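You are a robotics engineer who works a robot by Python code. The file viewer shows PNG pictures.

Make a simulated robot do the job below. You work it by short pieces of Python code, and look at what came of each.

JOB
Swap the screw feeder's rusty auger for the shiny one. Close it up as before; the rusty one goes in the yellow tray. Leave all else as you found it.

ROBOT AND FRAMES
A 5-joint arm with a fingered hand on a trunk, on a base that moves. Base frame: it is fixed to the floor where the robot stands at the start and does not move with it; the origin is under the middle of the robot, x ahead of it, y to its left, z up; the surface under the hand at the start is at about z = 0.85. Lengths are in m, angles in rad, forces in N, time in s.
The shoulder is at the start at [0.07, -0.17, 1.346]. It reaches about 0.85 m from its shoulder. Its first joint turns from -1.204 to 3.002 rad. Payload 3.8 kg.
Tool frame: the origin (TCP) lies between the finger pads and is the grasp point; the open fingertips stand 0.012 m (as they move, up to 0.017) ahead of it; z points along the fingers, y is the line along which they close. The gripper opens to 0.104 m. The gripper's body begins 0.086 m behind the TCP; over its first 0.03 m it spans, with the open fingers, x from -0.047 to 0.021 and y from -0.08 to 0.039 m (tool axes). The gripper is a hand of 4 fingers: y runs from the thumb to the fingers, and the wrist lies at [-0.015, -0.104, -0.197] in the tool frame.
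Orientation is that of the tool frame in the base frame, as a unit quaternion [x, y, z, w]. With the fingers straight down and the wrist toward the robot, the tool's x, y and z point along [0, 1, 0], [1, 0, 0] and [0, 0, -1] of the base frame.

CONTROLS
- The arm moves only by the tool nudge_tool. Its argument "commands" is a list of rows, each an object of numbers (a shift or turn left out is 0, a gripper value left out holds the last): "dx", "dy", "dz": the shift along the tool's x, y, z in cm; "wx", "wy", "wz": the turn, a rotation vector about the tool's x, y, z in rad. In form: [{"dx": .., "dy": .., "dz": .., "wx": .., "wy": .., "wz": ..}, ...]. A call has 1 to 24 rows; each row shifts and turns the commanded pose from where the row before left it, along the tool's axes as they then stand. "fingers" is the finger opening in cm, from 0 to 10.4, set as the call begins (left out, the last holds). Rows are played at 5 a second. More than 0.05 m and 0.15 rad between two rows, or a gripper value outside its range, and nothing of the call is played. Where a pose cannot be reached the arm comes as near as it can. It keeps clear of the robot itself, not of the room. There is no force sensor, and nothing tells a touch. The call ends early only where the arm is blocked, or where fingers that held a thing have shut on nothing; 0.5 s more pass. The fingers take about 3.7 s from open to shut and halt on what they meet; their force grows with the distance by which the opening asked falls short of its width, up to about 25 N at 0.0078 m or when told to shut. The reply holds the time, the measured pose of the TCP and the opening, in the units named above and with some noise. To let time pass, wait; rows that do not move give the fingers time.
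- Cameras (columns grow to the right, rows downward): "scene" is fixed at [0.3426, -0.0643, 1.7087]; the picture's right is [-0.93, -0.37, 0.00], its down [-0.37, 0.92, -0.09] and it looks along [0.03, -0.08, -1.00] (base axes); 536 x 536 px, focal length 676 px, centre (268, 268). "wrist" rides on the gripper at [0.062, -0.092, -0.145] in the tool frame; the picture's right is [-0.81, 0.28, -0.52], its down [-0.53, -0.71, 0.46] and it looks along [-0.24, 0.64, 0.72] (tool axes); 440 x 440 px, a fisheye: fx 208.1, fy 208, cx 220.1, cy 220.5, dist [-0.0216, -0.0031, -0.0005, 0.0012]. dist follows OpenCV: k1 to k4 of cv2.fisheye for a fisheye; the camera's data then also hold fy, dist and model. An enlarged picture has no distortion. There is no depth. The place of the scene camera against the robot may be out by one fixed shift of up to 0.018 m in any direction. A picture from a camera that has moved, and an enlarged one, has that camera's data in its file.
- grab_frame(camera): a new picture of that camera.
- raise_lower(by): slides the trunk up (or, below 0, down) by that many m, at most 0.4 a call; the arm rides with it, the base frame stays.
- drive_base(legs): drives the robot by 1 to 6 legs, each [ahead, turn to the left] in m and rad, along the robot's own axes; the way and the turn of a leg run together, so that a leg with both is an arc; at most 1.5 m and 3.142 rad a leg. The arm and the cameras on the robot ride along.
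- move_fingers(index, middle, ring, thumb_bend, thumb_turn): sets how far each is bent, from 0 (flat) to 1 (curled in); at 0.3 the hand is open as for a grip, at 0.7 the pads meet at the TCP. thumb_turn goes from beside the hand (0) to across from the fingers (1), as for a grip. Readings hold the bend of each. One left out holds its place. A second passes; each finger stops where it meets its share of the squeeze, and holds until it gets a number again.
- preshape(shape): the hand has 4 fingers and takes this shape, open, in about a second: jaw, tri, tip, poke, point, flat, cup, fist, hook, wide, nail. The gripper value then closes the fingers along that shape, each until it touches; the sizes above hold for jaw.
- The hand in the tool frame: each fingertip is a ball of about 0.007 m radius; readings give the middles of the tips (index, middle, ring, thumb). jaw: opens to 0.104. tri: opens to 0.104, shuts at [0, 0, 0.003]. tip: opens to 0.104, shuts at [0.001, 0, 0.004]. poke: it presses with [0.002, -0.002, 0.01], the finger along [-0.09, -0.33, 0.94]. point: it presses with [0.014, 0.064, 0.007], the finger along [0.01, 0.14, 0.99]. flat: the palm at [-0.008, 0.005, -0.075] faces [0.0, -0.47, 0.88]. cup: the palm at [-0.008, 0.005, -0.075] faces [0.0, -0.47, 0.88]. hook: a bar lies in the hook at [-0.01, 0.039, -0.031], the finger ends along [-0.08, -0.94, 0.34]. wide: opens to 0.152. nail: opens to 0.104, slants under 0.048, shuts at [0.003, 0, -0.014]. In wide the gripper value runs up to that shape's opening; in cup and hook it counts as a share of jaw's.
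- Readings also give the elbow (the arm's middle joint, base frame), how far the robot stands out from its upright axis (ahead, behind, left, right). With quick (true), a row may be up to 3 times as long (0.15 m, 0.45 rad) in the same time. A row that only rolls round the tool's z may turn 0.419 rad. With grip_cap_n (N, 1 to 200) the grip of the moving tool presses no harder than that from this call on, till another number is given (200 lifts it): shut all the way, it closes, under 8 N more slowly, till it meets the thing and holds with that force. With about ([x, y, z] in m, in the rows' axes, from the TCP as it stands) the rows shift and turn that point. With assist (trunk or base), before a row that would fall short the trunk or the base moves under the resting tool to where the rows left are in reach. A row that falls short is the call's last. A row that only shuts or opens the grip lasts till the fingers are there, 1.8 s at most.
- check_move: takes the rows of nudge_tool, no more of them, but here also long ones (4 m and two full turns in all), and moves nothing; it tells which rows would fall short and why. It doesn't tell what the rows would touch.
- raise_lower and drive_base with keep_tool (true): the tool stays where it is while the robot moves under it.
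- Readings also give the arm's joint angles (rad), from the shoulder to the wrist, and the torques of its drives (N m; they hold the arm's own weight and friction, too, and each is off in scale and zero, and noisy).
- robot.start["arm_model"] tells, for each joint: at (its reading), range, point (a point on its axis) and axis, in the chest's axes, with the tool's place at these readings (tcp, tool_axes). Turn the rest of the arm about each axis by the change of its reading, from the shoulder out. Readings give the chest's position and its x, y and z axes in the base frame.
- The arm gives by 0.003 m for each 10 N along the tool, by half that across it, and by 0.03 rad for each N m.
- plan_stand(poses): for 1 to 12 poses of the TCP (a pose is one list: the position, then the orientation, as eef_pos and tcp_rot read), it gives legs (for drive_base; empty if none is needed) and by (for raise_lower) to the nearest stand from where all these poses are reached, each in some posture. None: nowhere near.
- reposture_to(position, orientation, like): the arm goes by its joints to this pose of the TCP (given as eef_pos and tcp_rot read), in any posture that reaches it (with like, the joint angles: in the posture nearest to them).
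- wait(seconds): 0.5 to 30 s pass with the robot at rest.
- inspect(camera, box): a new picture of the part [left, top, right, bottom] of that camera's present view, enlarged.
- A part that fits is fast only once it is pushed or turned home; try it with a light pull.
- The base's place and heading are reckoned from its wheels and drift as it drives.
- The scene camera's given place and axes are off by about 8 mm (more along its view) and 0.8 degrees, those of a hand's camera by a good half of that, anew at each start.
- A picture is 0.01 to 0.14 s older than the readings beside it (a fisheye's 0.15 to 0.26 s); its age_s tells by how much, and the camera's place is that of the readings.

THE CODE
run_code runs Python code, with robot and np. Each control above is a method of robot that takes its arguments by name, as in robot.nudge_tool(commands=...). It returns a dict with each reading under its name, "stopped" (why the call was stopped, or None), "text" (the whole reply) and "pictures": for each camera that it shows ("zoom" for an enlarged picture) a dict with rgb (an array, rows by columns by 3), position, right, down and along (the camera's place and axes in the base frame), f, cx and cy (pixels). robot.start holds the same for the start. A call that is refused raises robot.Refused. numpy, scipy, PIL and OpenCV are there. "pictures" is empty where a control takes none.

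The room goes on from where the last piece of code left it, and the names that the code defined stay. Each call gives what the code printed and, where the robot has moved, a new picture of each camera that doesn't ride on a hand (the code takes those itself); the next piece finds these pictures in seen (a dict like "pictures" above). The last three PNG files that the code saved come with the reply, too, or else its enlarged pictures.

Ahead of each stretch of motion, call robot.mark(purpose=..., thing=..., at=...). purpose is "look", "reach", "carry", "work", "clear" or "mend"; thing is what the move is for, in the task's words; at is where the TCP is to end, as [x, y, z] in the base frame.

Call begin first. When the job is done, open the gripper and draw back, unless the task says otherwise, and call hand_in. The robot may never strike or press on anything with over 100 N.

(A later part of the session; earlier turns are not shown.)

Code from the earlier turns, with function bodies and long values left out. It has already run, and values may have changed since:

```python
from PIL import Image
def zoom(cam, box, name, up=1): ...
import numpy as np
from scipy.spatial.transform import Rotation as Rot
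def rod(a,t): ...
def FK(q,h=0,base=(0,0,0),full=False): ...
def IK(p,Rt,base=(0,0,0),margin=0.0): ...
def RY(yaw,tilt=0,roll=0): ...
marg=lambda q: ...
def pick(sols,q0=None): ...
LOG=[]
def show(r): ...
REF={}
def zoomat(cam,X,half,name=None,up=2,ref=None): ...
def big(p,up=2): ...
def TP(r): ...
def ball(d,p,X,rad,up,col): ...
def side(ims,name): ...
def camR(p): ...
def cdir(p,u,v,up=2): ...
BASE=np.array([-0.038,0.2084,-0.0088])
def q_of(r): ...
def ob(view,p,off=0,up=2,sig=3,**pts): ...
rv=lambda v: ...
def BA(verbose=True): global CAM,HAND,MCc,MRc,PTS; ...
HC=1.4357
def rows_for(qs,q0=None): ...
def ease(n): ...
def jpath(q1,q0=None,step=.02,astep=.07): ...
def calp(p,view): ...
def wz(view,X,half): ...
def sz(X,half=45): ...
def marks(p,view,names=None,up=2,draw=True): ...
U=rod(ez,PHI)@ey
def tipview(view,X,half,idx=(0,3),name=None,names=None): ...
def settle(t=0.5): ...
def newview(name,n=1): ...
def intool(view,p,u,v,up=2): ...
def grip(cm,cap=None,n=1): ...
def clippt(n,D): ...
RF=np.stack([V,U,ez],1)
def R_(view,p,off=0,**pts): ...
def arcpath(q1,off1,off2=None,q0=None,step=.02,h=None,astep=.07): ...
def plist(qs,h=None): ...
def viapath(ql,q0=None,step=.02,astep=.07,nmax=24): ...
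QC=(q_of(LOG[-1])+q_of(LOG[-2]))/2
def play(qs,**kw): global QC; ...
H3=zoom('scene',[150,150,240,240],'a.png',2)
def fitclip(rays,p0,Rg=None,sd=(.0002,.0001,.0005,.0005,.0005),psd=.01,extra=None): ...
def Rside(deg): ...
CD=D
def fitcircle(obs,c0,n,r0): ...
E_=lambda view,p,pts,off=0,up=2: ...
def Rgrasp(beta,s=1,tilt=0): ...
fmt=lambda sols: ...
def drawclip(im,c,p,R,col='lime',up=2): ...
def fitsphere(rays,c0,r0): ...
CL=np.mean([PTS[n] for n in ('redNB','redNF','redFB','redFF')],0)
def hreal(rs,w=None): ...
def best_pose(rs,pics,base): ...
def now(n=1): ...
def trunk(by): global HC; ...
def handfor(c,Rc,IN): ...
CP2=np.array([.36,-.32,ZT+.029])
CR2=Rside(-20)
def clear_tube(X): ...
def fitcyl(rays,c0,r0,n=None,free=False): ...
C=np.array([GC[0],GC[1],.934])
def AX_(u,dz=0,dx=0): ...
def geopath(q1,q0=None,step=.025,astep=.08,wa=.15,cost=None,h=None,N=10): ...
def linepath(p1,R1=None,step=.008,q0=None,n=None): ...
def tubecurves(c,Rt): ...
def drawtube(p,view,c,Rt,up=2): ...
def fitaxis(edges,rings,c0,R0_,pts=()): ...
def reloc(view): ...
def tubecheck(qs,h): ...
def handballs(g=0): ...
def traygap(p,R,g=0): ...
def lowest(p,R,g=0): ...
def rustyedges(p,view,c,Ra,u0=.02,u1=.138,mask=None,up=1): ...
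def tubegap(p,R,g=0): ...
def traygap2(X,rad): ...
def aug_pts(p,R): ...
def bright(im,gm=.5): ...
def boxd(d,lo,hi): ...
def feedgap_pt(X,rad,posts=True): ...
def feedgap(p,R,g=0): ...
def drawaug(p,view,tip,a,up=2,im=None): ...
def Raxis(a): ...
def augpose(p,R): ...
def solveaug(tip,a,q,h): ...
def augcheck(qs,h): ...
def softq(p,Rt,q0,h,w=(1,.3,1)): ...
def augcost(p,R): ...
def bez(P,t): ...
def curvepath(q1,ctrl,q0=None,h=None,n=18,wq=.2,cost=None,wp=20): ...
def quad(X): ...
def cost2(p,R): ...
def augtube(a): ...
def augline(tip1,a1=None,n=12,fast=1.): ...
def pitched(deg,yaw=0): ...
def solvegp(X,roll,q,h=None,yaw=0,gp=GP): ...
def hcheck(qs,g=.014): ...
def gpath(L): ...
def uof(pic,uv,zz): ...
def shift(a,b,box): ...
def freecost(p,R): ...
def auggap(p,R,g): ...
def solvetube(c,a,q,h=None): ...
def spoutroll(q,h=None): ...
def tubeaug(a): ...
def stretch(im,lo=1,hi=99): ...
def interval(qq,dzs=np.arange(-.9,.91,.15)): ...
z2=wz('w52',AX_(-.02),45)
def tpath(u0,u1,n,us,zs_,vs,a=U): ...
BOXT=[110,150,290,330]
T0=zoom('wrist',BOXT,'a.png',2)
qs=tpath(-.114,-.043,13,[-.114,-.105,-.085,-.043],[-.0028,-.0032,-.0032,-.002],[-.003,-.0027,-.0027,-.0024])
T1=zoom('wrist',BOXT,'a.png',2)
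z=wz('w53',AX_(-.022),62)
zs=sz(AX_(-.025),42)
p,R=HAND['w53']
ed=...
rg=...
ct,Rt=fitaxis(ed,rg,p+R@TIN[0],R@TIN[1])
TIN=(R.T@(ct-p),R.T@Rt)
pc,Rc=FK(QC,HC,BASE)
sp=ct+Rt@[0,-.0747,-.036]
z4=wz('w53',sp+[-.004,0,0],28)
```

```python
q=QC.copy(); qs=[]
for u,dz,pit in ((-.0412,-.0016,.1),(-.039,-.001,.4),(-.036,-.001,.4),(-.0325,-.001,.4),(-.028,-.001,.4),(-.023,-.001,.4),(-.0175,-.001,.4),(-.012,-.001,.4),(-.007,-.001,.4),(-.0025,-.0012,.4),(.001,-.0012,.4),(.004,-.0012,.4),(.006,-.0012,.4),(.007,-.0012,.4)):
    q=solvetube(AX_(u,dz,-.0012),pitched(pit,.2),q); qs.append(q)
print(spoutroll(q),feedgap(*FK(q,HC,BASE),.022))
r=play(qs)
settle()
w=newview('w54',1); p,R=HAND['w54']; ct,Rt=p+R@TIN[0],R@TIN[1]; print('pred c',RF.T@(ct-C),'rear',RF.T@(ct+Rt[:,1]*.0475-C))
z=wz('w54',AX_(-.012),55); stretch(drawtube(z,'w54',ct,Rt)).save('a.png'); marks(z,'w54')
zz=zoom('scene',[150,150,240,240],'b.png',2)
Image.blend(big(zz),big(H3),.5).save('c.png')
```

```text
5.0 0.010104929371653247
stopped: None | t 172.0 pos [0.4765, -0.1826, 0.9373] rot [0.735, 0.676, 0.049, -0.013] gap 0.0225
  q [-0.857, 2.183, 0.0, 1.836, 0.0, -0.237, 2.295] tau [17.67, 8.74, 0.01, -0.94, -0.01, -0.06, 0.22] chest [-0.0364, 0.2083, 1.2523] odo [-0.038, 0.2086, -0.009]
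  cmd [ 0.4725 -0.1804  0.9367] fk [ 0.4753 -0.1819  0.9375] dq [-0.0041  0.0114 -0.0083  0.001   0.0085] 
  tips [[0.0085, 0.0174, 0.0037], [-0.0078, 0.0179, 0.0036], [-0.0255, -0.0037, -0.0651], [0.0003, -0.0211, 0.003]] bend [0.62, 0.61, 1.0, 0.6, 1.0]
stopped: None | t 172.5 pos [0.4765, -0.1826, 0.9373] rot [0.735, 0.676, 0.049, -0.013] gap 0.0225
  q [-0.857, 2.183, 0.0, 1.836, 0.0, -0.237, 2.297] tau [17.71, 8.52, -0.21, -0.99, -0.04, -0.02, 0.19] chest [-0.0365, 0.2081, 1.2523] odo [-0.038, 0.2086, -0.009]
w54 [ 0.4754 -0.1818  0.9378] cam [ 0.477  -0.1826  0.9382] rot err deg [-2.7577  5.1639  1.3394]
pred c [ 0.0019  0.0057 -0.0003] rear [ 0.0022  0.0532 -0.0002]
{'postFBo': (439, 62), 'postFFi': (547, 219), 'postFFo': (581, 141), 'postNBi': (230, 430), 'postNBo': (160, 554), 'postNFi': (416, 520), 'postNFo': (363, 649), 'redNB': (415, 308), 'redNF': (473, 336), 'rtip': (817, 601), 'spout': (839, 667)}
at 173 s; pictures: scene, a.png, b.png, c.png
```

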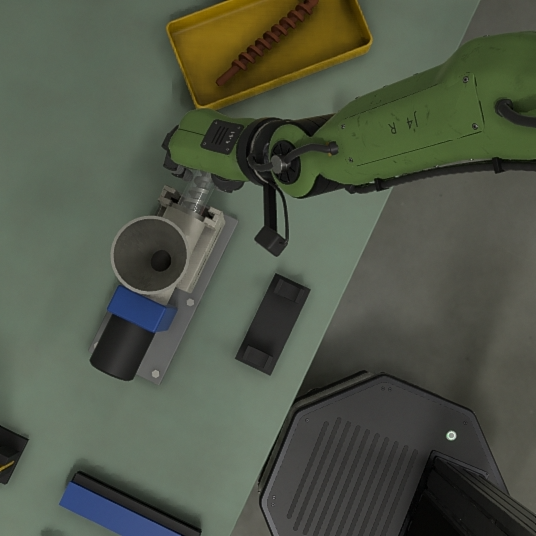

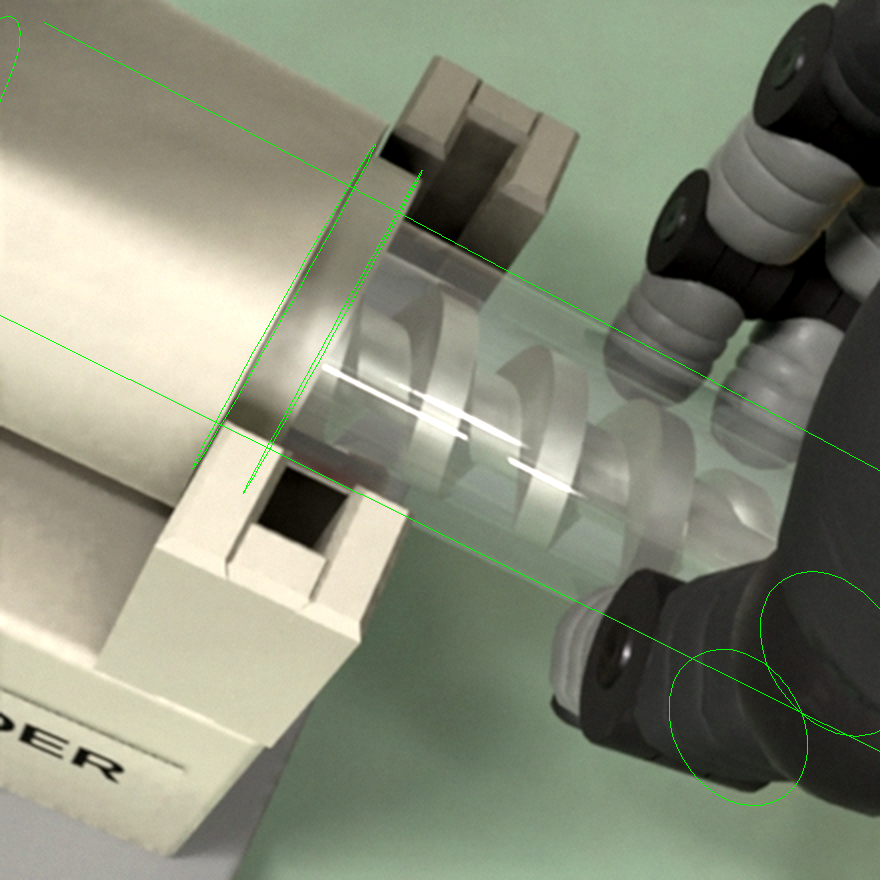

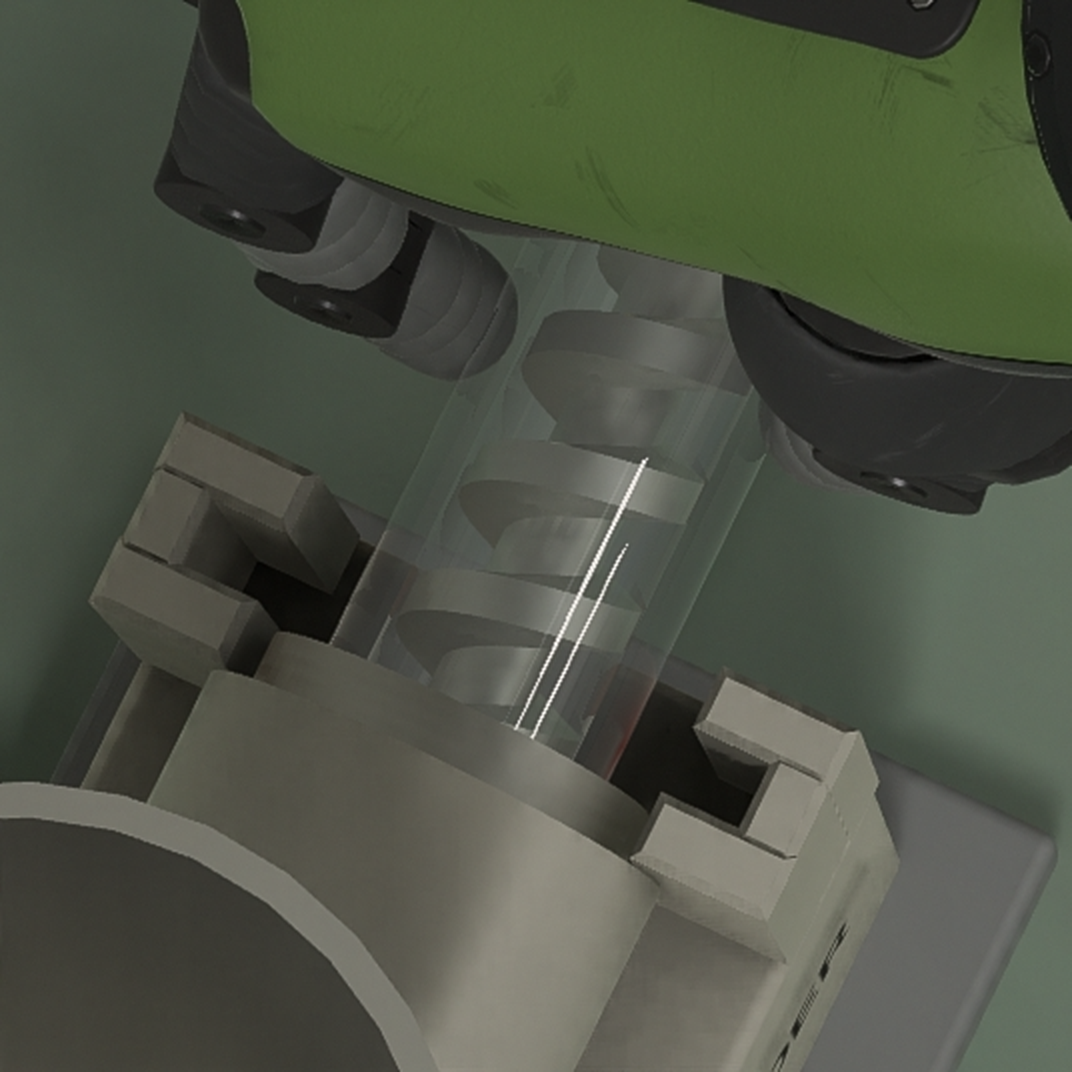

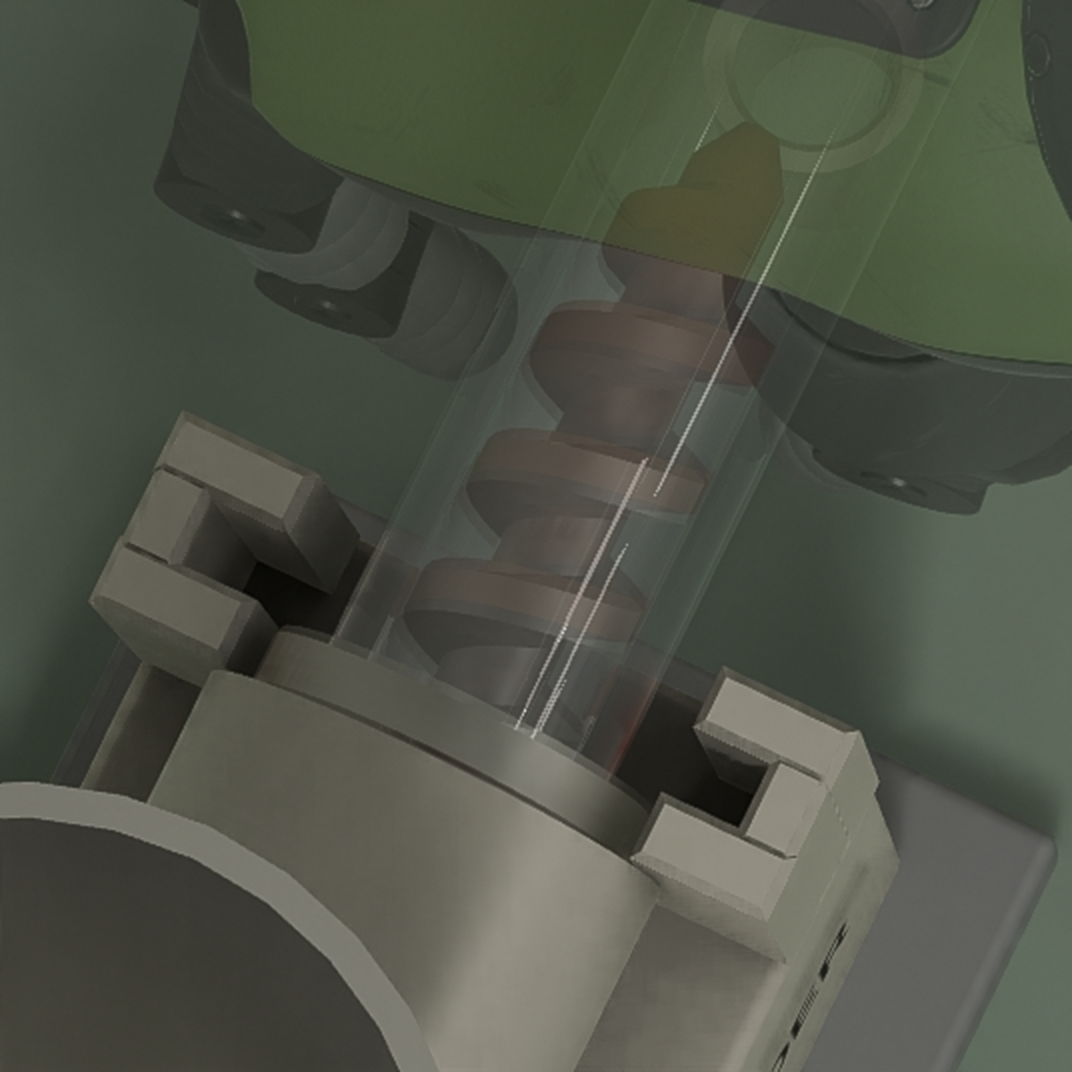

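```python
print(CD,CP2,CR2,CL)
cm=CP2+CR2@[0,0,-.037]
zs=sz(cm,36); im=big(zs); drawclip(im,calp(zs,'s'),CP2,CR2); im.save('a.png')
z=wz('w54',cm,50); im=big(z); drawclip(im,calp(z,'w54'),CP2,CR2); im.save('b.png')
big(w).save('c.png')
```

```text
[0.0578 0.0057 0.0356 0.0731 0.0131] [ 0.36  -0.32   0.878] [[-0.      0.342   0.9397]
 [-0.      0.9397 -0.342 ]
 [-1.     -0.      0.    ]] [ 0.4765 -0.1428  0.9863]
at 173 s; pictures: a.png, b.png, c.png
```

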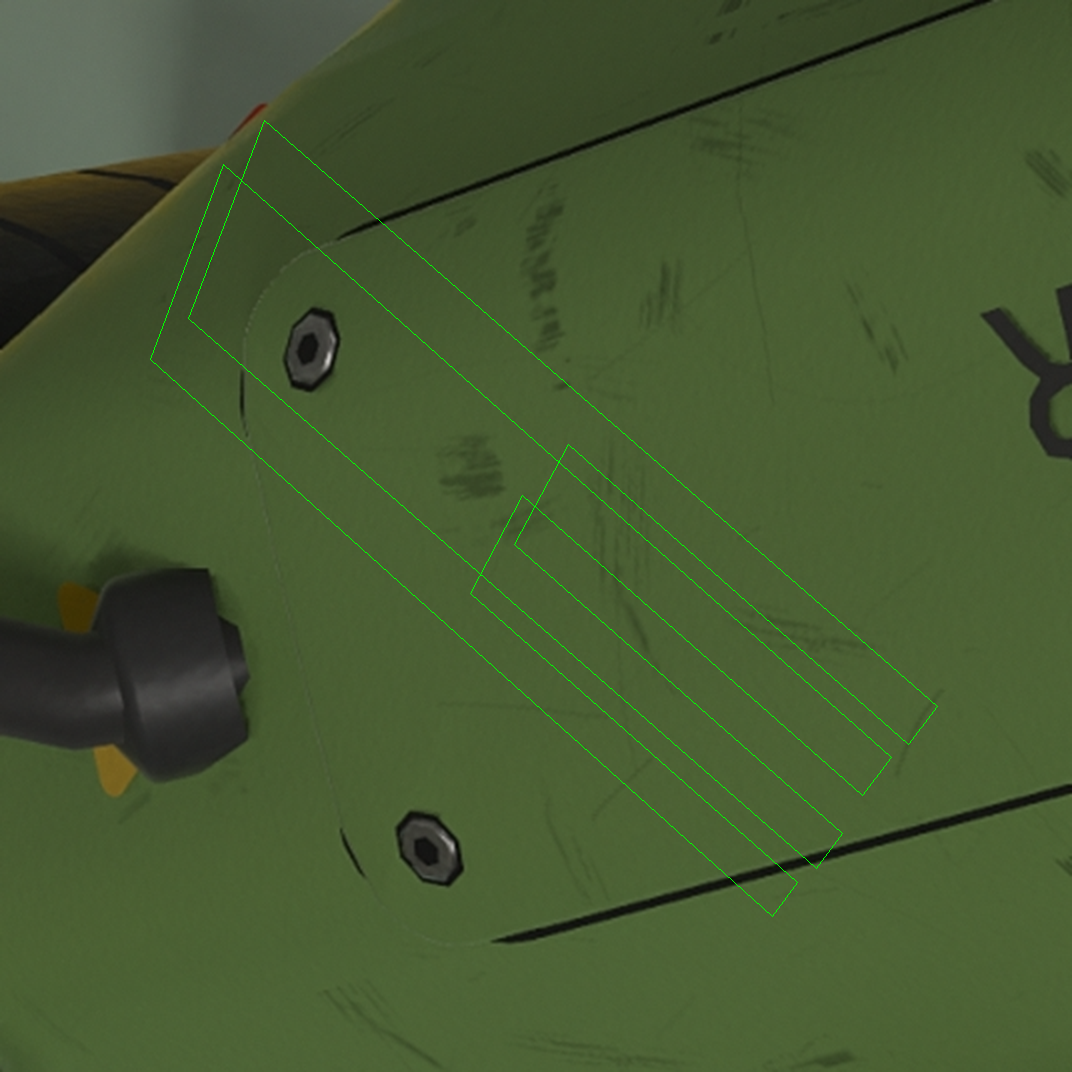

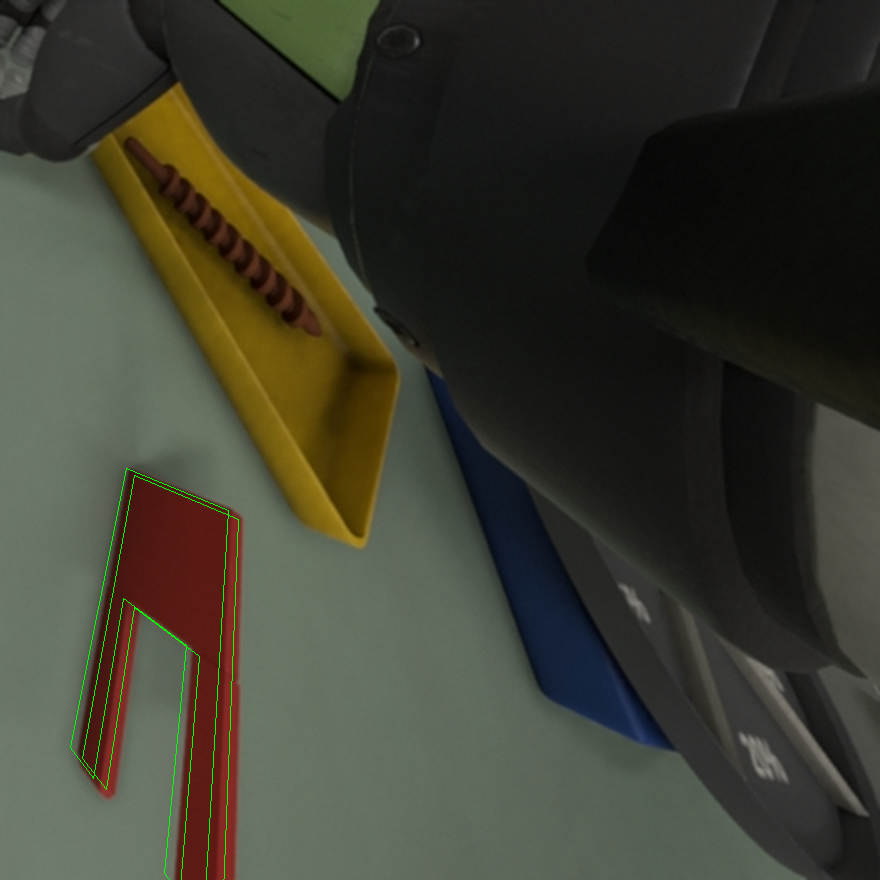

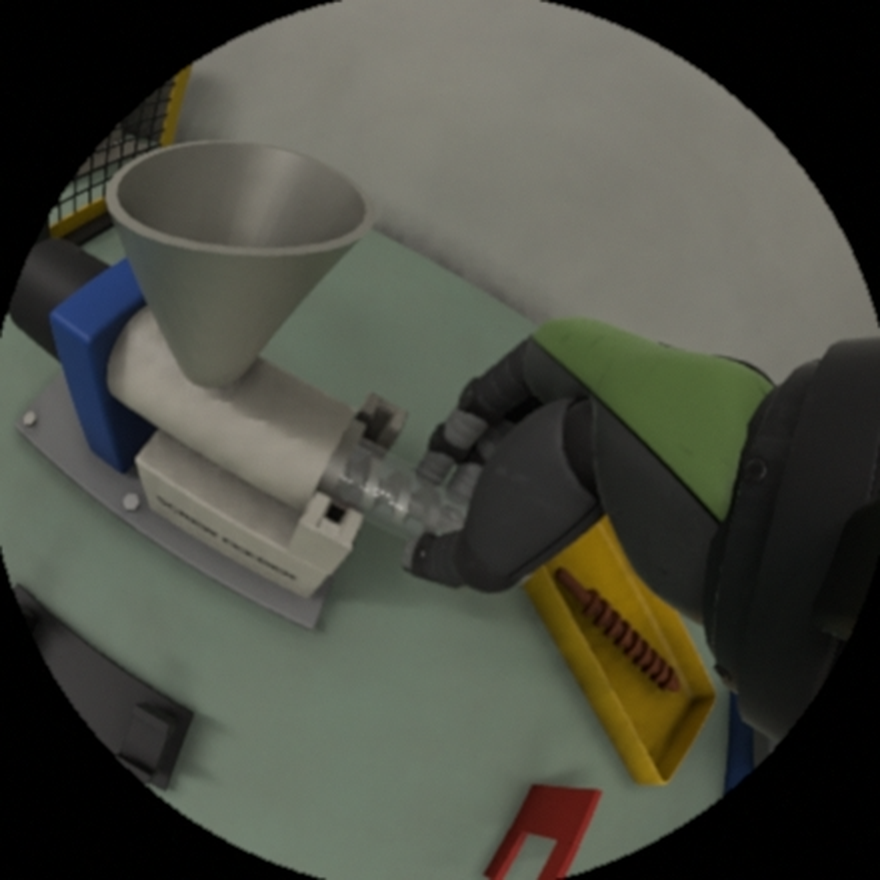

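```python
for r in LOG:
    if r.get('time_s',0)<55: print(r['time_s'],(RF.T@(np.array(r['eef_pos'])-C)).round(4),r['finger_gap'],[r['joint torques'][i] for i in (0,1,3,5,6)],np.array(r['fingertips'])[[0,1,3]].round(4).tolist())
CP3=np.array([.3605,-.3212,.8786])
for beta in (55,65,75,90):
    for tilt in (0,):
        gp=np.array([-.0215,0,-.016]); Rg=Rgrasp(beta,1,tilt)
        pp,Rp=CP3+CR2@gp,CR2@Rg; pi,Ri=CL+RF@gp,RF@Rg
        print(beta,tilt,'pick',[(q.round(2),round(h,3)) for q,h in IK(pp,Rp,BASE,.03) if q[0]<.6],'low',round(lowest(pp,Rp,.025),3),'tray',round(min(traygap2(pp+Rp@t,rad) for t,rad in handballs(.025)),3))
        print('    ins',[(q.round(2),round(h,3)) for q,h in IK(pi,Ri,BASE,.03) if q[0]<.6],'feed',round(feedgap(pi,Ri,.002),4),round(feedgap(pi,Ri,.02),4))
```

```text
1.6 [ 0.0426 -0.1533  0.1829] 0.1038 [20.22, 5.41, -1.8, -0.28, 0.08] [[0.0063, 0.0579, 0.0036], [-0.0105, 0.0593, 0.0034], [-0.0005, -0.0589, 0.0022]]
10.2 [-0.0124  0.0486  0.1836] 0.1038 [19.63, 4.91, -1.77, -0.4, 0.04] [[0.0063, 0.0579, 0.0036], [-0.0105, 0.0593, 0.0034], [-0.0005, -0.0589, 0.0022]]
11.1 [-0.0104  0.048   0.1843] 0.1033 [19.44, 4.81, -1.55, -0.33, 0.08] [[0.001, 0.0578, 0.0028], [-0.0091, -0.0027, -0.0416], [-0.0005, -0.0589, 0.0022]]
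12.4 [ 0.0031 -0.0022  0.1648] 0.083 [18.61, 5.61, -1.59, -0.38, 0.08] [[0.0003, 0.0467, 0.0036], [-0.0098, -0.0043, -0.047], [0.0008, -0.0479, 0.0043]]
13.9 [ 0.0038 -0.0019  0.0814] 0.0834 [18.53, 4.64, -1.56, -0.41, 0.07] [[0.0011, 0.047, 0.0035], [-0.0098, -0.0043, -0.047], [0.0008, -0.0479, 0.0043]]
14.6 [-0.0005 -0.0011  0.083 ] 0.077 [19.43, 5.28, -1.8, -0.34, 0.03] [[-0.0002, 0.0423, 0.0044], [-0.0098, -0.0043, -0.047], [0.0001, -0.0457, 0.0049]]
15.5 [ 0.0012 -0.0017  0.0355] 0.0743 [20.27, 5.41, -1.78, -0.4, 0.06] [[0.0004, 0.0438, 0.0042], [-0.0098, -0.0043, -0.047], [0.0006, -0.0453, 0.0028]]
16.0 [ 0.0005 -0.0011  0.0352] 0.0743 [18.52, 5.96, -1.78, -0.27, 0.08] [[0.0004, 0.0438, 0.0042], [-0.0098, -0.0043, -0.047], [0.0006, -0.0453, 0.0028]]
16.7 [-0.0003 -0.0009  0.0426] 0.0743 [18.6, 4.94, -1.47, -0.34, 0.05] [[0.0004, 0.0438, 0.0042], [-0.0098, -0.0043, -0.047], [0.0006, -0.0453, 0.0028]]
17.8 [-0.0002 -0.0011  0.0421] 0.0515 [19.09, 5.54, -1.62, -0.31, 0.04] [[0.0004, 0.0339, 0.0044], [-0.0089, -0.0032, -0.0519], [0.0, -0.0339, 0.0038]]
18.3 [-0.0002 -0.0011  0.0422] 0.0514 [18.8, 5.64, -1.76, -0.35, 0.03] [[0.0004, 0.0339, 0.0044], [-0.0095, -0.0023, -0.0573], [0.0012, -0.0331, 0.0031]]
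19.6 [ 0.0008 -0.0011  0.0998] 0.0516 [18.41, 6.05, -1.99, -0.32, 0.11] [[0.0004, 0.0339, 0.0044], [-0.0095, -0.0016, -0.0589], [-0.0006, -0.0334, 0.0028]]
20.1 [ 0.0008 -0.001   0.0999] 0.0516 [19.08, 6.05, -1.72, -0.35, 0.1] [[0.0004, 0.0339, 0.0044], [-0.0095, -0.0016, -0.0589], [-0.0006, -0.0334, 0.0028]]
22.6 [-0.0739 -0.1268  0.0447] 0.0434 [9.15, 10.98, -0.42, -0.12, 0.11] [[0.0003, 0.0305, 0.0028], [-0.0093, -0.0038, -0.0513], [-0.0005, -0.0301, 0.0023]]
23.9 [-0.0729 -0.1273 -0.0164] 0.0478 [9.88, 9.6, -0.19, -0.03, 0.08] [[-0.0002, 0.031, 0.0032], [-0.0094, -0.0032, -0.0468], [0.0013, -0.0315, 0.0031]]
24.5 [-0.0731 -0.1275 -0.0166] 0.0478 [9.68, 9.98, -0.34, -0.02, 0.08] [[-0.0002, 0.031, 0.0032], [-0.0094, -0.0032, -0.0468], [0.0013, -0.0315, 0.0031]]
26.6 [-0.0729 -0.1294  0.1168] 0.0478 [9.47, 10.49, -0.33, -0.05, 0.08] [[-0.0002, 0.031, 0.0032], [-0.0094, -0.0032, -0.0468], [0.0013, -0.0315, 0.0031]]
27.4 [-0.0729 -0.129   0.1173] 0.092 [10.09, 10.4, -0.26, -0.06, 0.05] [[0.0082, 0.0546, 0.004], [-0.0093, 0.0515, 0.0049], [-0.0001, -0.058, 0.0021]]
33.2 [ 0.054  -0.093   0.0174] 0.0257 [15.68, 8.11, 4.45, 0.46, 0.02] [[0.0078, 0.0209, 0.0039], [-0.0075, 0.0201, 0.0043], [0.0004, -0.0209, 0.0031]]
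33.7 [ 0.0539 -0.0931  0.0173] 0.0257 [15.02, 8.24, 4.49, 0.41, 0.04] [[0.0078, 0.0209, 0.0039], [-0.0075, 0.0201, 0.0043], [0.0004, -0.0209, 0.0031]]
34.6 [ 0.0566 -0.0947  0.0343] 0.0201 [16.9, 7.88, 4.25, 0.41, 0.02] [[0.0078, 0.016, 0.003], [-0.0094, 0.0139, 0.0029], [0.0006, -0.0117, 0.0015]]
35.9 [ 0.0554 -0.0941 -0.0308] 0.0191 [16.22, 8.26, 4.26, 0.45, 0.05] [[0.0089, 0.0175, 0.004], [-0.0087, 0.0178, 0.0038], [0.0001, -0.0178, 0.0034]]
36.4 [ 0.0561 -0.0939 -0.0317] 0.0191 [16.68, 7.6, 4.47, 0.4, 0.05] [[0.0089, 0.0175, 0.004], [-0.0087, 0.0178, 0.0038], [0.0001, -0.0178, 0.0034]]
37.0 [ 0.0566 -0.0938 -0.0335] 0.0191 [17.03, 7.87, 4.42, 0.42, 0.05] [[0.0089, 0.0175, 0.004], [-0.0087, 0.0178, 0.0038], [0.0001, -0.0178, 0.0034]]
38.5 [ 0.0564 -0.094  -0.0335] 0.0009 [16.4, 8.08, 4.56, 0.38, 0.06] [[0.0089, 0.0068, 0.004], [-0.0079, 0.0073, 0.0042], [0.0, -0.0084, 0.0033]]
39.0 [ 0.0565 -0.094  -0.0335] 0.0008 [16.34, 8.12, 4.35, 0.36, 0.07] [[0.0089, 0.0068, 0.004], [-0.0082, 0.0063, 0.0028], [0.0, -0.0084, 0.0033]]
40.3 [ 0.0571 -0.094   0.0247] 0.0008 [16.96, 8.53, 4.62, 0.34, 0.05] [[0.0089, 0.0068, 0.004], [-0.0082, 0.0063, 0.0028], [0.0, -0.0084, 0.0033]]
40.8 [ 0.0562 -0.0939  0.0251] 0.0008 [16.47, 8.73, 4.6, 0.4, 0.03] [[0.0089, 0.0068, 0.004], [-0.0082, 0.0063, 0.0028], [0.0, -0.0084, 0.0033]]
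44.5 [-0.1181 -0.1824  0.0469] 0.0008 [8.87, 11.74, 3.3, -0.08, 0.01] [[0.0093, 0.0063, 0.0039], [-0.0079, 0.0069, 0.0047], [-0.0011, -0.0099, 0.0032]]
45.9 [-0.1175 -0.1819 -0.0304] 0.0008 [8.42, 10.45, 3.35, -0.07, 0.1] [[0.0093, 0.0063, 0.0039], [-0.0085, 0.0061, 0.0037], [-0.0003, -0.0091, 0.0033]]
46.4 [-0.1178 -0.1817 -0.0308] 0.0008 [8.86, 10.66, 3.23, -0.02, 0.07] [[0.0093, 0.0063, 0.0039], [-0.0085, 0.0061, 0.0037], [-0.0003, -0.0091, 0.0033]]
47.0 [-0.1177 -0.1812 -0.0341] 0.0009 [7.8, 8.92, 2.26, 0.05, 0.0] [[0.0092, 0.0076, 0.0039], [-0.0079, 0.0077, 0.0041], [-0.0003, -0.0091, 0.0033]]
47.5 [-0.1176 -0.1814 -0.0342] 0.0009 [6.96, 9.19, 2.51, 0.09, 0.02] [[0.0092, 0.0076, 0.0039], [-0.0079, 0.0077, 0.0041], [-0.0003, -0.0091, 0.0033]]
49.1 [-0.1189 -0.1811 -0.0371] 0.0292 [8.96, 11.23, 3.27, 0.01, 0.07] [[0.0086, 0.0219, 0.0043], [-0.0095, 0.0215, 0.0044], [-0.0002, -0.0236, 0.0032]]
49.7 [-0.1188 -0.1812 -0.037 ] 0.0292 [8.99, 10.96, 3.24, -0.02, 0.07] [[0.0086, 0.0219, 0.0043], [-0.0095, 0.0215, 0.0044], [-0.0002, -0.0236, 0.0032]]
50.8 [-0.1184 -0.1835  0.0002] 0.0292 [8.35, 11.4, 3.39, -0.1, 0.08] [[0.0086, 0.0219, 0.0043], [-0.0095, 0.0215, 0.0044], [-0.0002, -0.0236, 0.0032]]
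55 0 pick [] low 0.034 tray 0.05
    ins [(array([0.15, 2.35, 1.53, 0.96, 1.05]), np.float64(0.785)), (array([-0.56,  1.62,  1.91,  0.27,  0.1 ]), np.float64(1.246))] feed 0.0043 0.0035
65 0 pick [(array([-1.03,  2.18,  0.63,  1.92,  1.31]), np.float64(1.05))] low 0.035 tray 0.054
    ins [(array([0.23, 2.3 , 1.59, 0.84, 0.96]), np.float64(0.758)), (array([-0.52,  1.43,  1.91,  0.27, -0.14]), np.float64(1.251))] feed 0.0032 0.0022
75 0 pick [(array([-1.07,  2.09,  0.88,  1.51,  1.13]), np.float64(1.161))] low 0.037 tray 0.059
    ins [(array([0.31, 2.24, 1.66, 0.71, 0.86]), np.float64(0.737)), (array([-0.48,  1.25,  1.87,  0.34, -0.37]), np.float64(1.256))] feed 0.0023 0.0013
90 0 pick [(array([-1.04,  1.96,  1.11,  1.12,  0.89]), np.float64(1.237))] low 0.039 tray 0.066
    ins [(array([0.41, 2.1 , 1.76, 0.51, 0.66]), np.float64(0.714)), (array([-0.41,  1.04,  1.76,  0.51, -0.66]), np.float64(1.257))] feed 0.0015 0.0005
at 173 s; pictures: none, as the robot has not moved
```

```python
robot.mark(purpose='clear',thing='outlet tube',at=[float(x) for x in AX_(-.04,.04)])
r=grip(4.0,n=2)
trunk(.038)
settle()
w=newview('w55',1); p,R=HAND['w55']
zz=zoom('scene',[150,150,240,240],'b.png',2)
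ct,Rt=AX_(.005,-.0012),rod(U,np.radians(5))@RF
z=wz('w55',AX_(-.04,-.01),75); stretch(drawtube(z,'w55',ct,Rt)).save('a.png')
GPC=np.array([-.0210,0,-.015]); RgC=Rgrasp(90,1)
pp,Rp=CP3+CR2@GPC,CR2@RgC
QP,HP=pick(IK(pp+[-.001,0,0],Rp,BASE,.03),QC); print(QP,HP,HC)
def seatedtubegap(p,R,g):
    o=[]
    for t,rad in handballs(g):
        d=RF.T@(p+R@t-C); o.append(np.hypot(max(0,np.hypot(d[0],d[2]+.002)-.0155),max(0,-.087-d[1]))-rad)
    return min(o)
def clipgap(p,R,g,cp=None,cr=None):
    cp=CP3 if cp is None else cp; cr=CR2 if cr is None else cr
    return min(boxd(cr.T@(p+R@t-cp),(-.029,-.003,-.075),(.029,.003,0))-rad for t,rad in handballs(g))
qs=geopath(QP,step=.022,astep=.08,cost=lambda p,R:[3*max(0,.012-seatedtubegap(p,R,.04))])
for a in qs:
    p,R=FK(a,HC,BASE); print(p,np.degrees(Rot.from_matrix(RY(0).T@R).as_rotvec()).round(1),round(marg(a),2),'feed',round(feedgap(p,R,.04),3),'tube',round(seatedtubegap(p,R,.04),3),'clip',round(clipgap(p,R,.03),3))
print(robot.check_move(commands=rows_for(qs))['text'][:200])
print('at pick',clipgap(pp,Rp,.024))
```

```text
stopped: None | t 174.0 pos [0.4753, -0.1799, 0.9373] rot [0.735, 0.676, 0.049, -0.014] gap 0.039
  q [-0.859, 2.185, 0.0, 1.841, 0.0, -0.241, 2.299] tau [16.88, 7.16, -0.17, -1.78, 0.01, -0.24, 0.08] chest [-0.0364, 0.2088, 1.2523] odo [-0.038, 0.2086, -0.009]
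  tips [[0.0087, 0.0277, 0.0038], [-0.0073, 0.0278, 0.0035], [-0.0252, -0.0065, -0.0562], [-0.0002, -0.0287, 0.0034]] bend [0.55, 0.55, 0.95, 0.55, 1.0]
stopped: None | t 175.1 pos [0.4752, -0.1795, 0.973] rot [0.735, 0.676, 0.049, -0.014] gap 0.039
  q [-0.859, 2.185, 0.0, 1.841, 0.0, -0.241, 2.299] tau [17.44, 8.19, -0.11, -1.8, 0.03, -0.2, 0.09] chest [-0.0366, 0.2087, 1.2897] odo [-0.038, 0.2086, -0.009]
  cmd [ 0.4725 -0.1804  0.9747] now [ 0.4742 -0.1802  0.9736] dq [-0.0061  0.0134 -0.0033 -0.003   0.0125] h 1.29 [-0.742, 0.198]
stopped: None | t 175.6 pos [0.4755, -0.1793, 0.9734] rot [0.735, 0.676, 0.049, -0.014] gap 0.039
  q [-0.857, 2.185, 0.0, 1.84, 0.0, -0.241, 2.3] tau [17.07, 8.01, 0.18, -1.78, -0.04, -0.23, 0.06] chest [-0.0367, 0.2089, 1.2896] odo [-0.038, 0.2086, -0.009]
w55 [ 0.4751 -0.1806  0.9743] cam [ 0.4775 -0.1792  0.9744] rot err deg [-2.7536  5.1979  1.3856]
[-1.0393  1.9585  1.1114  1.1189  0.8942] 1.2359025780020694 1.29
[ 0.4695 -0.1844  0.9744] [-2.5  5.5 -0.9] 0.31 feed 0.027 tube 0.021 clip 0.162
[ 0.4655 -0.1896  0.974 ] [-2.4  5.5 -3.9] 0.32 feed 0.029 tube 0.019 clip 0.154
[ 0.4605 -0.196   0.9733] [-2.3  5.7 -7.7] 0.34 feed 0.034 tube 0.017 clip 0.145
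[ 0.4547 -0.2037  0.9722] [ -2.2   5.8 -12.1] 0.35 feed 0.04 tube 0.014 clip 0.135
[ 0.4481 -0.2124  0.9713] [ -2.2   6.  -17.2] 0.36 feed 0.046 tube 0.013 clip 0.123
[ 0.4404 -0.2218  0.9702] [ -2.2   6.1 -22.6] 0.36 feed 0.051 tube 0.012 clip 0.111
[ 0.4314 -0.2318  0.9679] [ -2.    5.8 -28.1] 0.35 feed 0.056 tube 0.011 clip 0.098
[ 0.4215 -0.2421  0.9656] [ -1.7   5.3 -33.7] 0.34 feed 0.061 tube 0.016 clip 0.085
[ 0.4112 -0.2525  0.9637] [ -1.5   4.7 -39.4] 0.32 feed 0.069 tube 0.022 clip 0.071
[ 0.4007 -0.2628  0.9619] [ -1.2   4.1 -44.9] 0.29 feed 0.077 tube 0.03 clip 0.06
[ 0.3902 -0.2729  0.9603] [ -1.    3.3 -50.3] 0.27 feed 0.088 tube 0.041 clip 0.05
[ 0.3802 -0.2825  0.9588] [ -0.8   2.6 -55.5] 0.24 feed 0.1 tube 0.052 clip 0.043
[ 0.3709 -0.2914  0.9575] [ -0.6   1.9 -60.3] 0.21 feed 0.111 tube 0.064 clip 0.039
[ 0.3626 -0.2994  0.9563] [ -0.4   1.2 -64.6] 0.18 feed 0.119 tube 0.074 clip 0.037
[ 0.3554 -0.3064  0.9551] [ -0.2   0.7 -68.3] 0.15 feed 0.126 tube 0.084 clip 0.037
[ 0.3496 -0.312   0.9542] [ -0.1   0.3 -71.3] 0.13 feed 0.133 tube 0.092 clip 0.038
[ 0.3454 -0.3161  0.9537] [  0.   -0.  -73.5] 0.11 feed 0.138 tube 0.098 clip 0.038
every row is in reach
fingertips at the last pose, as now bent (base frame): [[0.349, -0.288, 0.951], [0.365, -0.293, 0.951], [0.37, -0.331, 1.011], [0.339, -0.342, 0.952]]
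at pick 0.007499999999999979
at 176 s; pictures: scene, b.png, a.png
```

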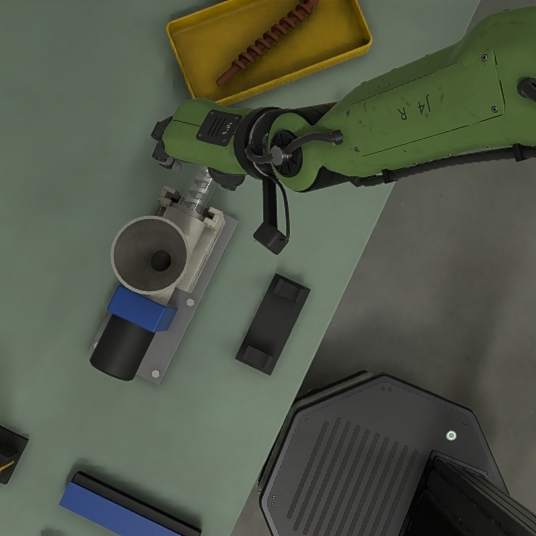

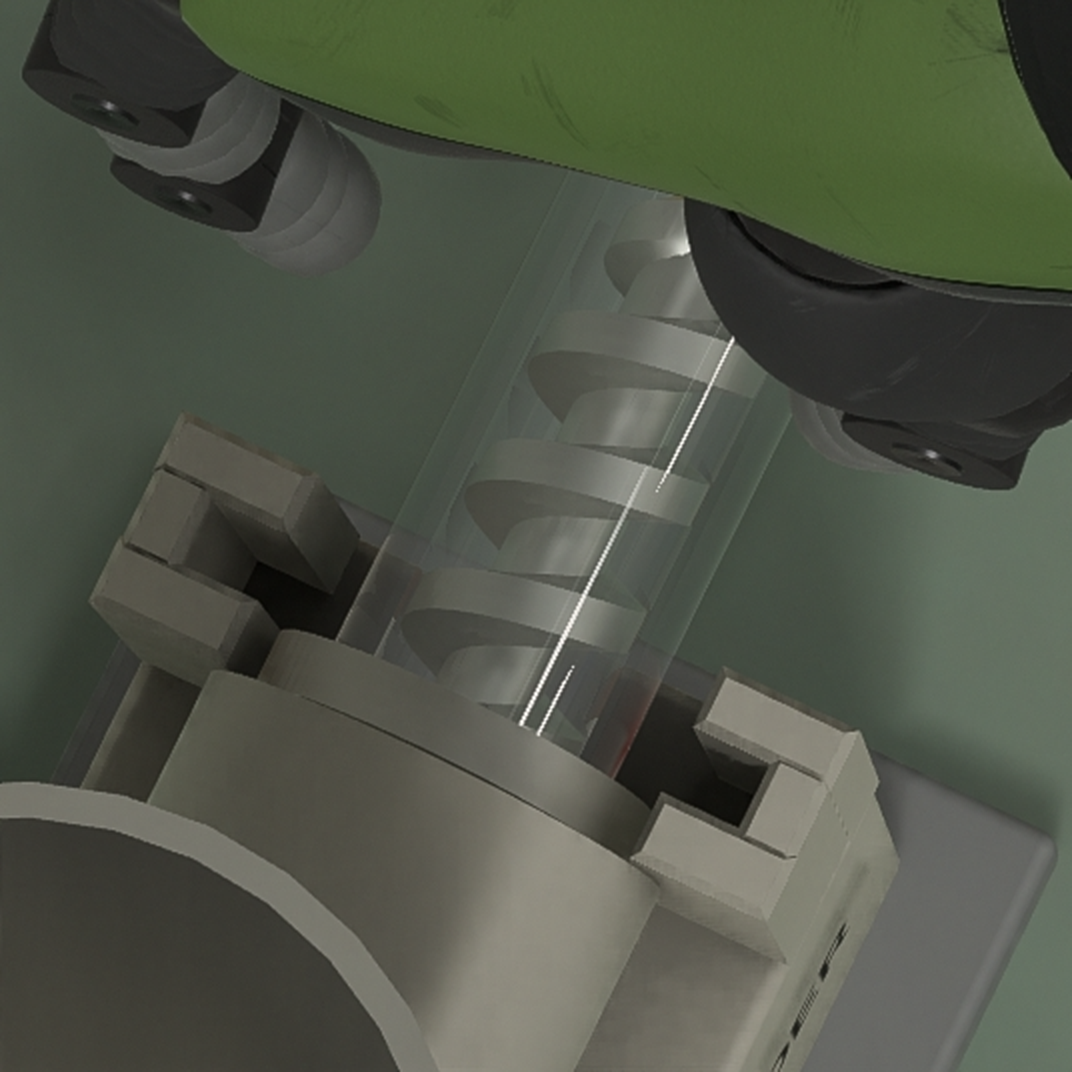

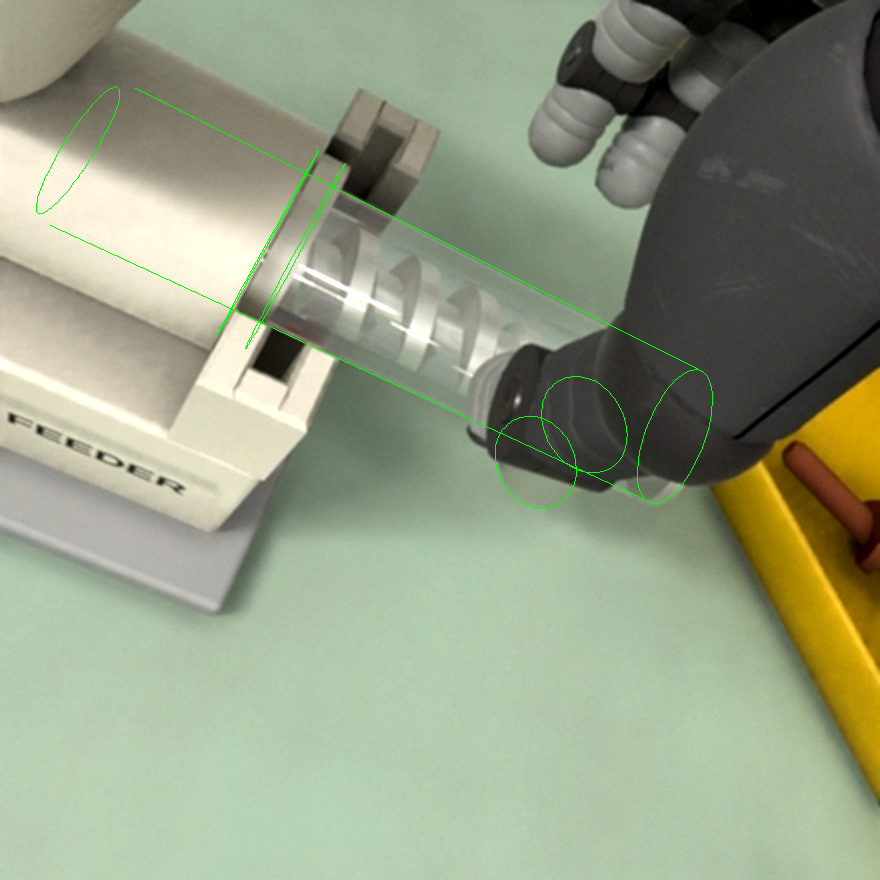

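```python
robot.mark(purpose='reach',thing='red clip',at=[float(x) for x in pp])
r=play(qs,fingers=2.6)
settle()
w=newview('w56',1); p,R=HAND['w56']; print('off',CR2.T@(p-pp))
cm=CP3+CR2@[0,0,-.037]
z=wz('w56',cm,55); im=big(z); drawclip(im,calp(z,'w56'),CP3,CR2); im.save('a.png')
zs=sz(cm,36); im=big(zs); drawclip(im,calp(zs,'s'),CP3,CR2); im.save('b.png')
zt=zoom('scene',[170,125,260,215],'c.png',2); side([big(REF['tube'],1),big(zt,1)],'c.png')
```

```text
stopped: None | t 179.3 pos [0.3485, -0.3161, 0.9549] rot [0.174, 0.985, -0.001, -0.002] gap 0.0272
  q [-1.038, 1.965, 0.0, 1.11, 0.0, 1.119, 0.902] tau [13.0, 8.7, -0.24, -2.81, -0.03, 0.37, 0.08] chest [-0.0365, 0.209, 1.2899] odo [-0.038, 0.2086, -0.009]
  cmd [ 0.3454 -0.3161  0.9537] fk [ 0.3478 -0.3158  0.9555] dq [ 0.0013  0.0065 -0.0014  0.0001  0.0078] 
  tips [[0.0088, 0.0198, 0.0033], [-0.0084, 0.0206, 0.0034], [-0.0255, -0.0072, -0.055], [0.0, -0.0211, 0.0032]] bend [0.6, 0.6, 0.95, 0.59, 1.0]
stopped: None | t 179.8 pos [0.3485, -0.316, 0.9549] rot [0.175, 0.985, -0.002, -0.002] gap 0.0272
  q [-1.038, 1.965, 0.0, 1.112, 0.0, 1.117, 0.906] tau [13.04, 8.67, -0.18, -2.63, -0.02, 0.28, 0.1] chest [-0.0367, 0.2089, 1.2899] odo [-0.038, 0.2086, -0.009]
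w56 [ 0.3476 -0.3152  0.9548] cam [ 0.3482 -0.3153  0.9543] rot err deg [  0.3194   0.0623 -73.1947]
off [-0.0552  0.0012  0.0009]
at 180 s; pictures: scene, a.png, b.png, c.png
```

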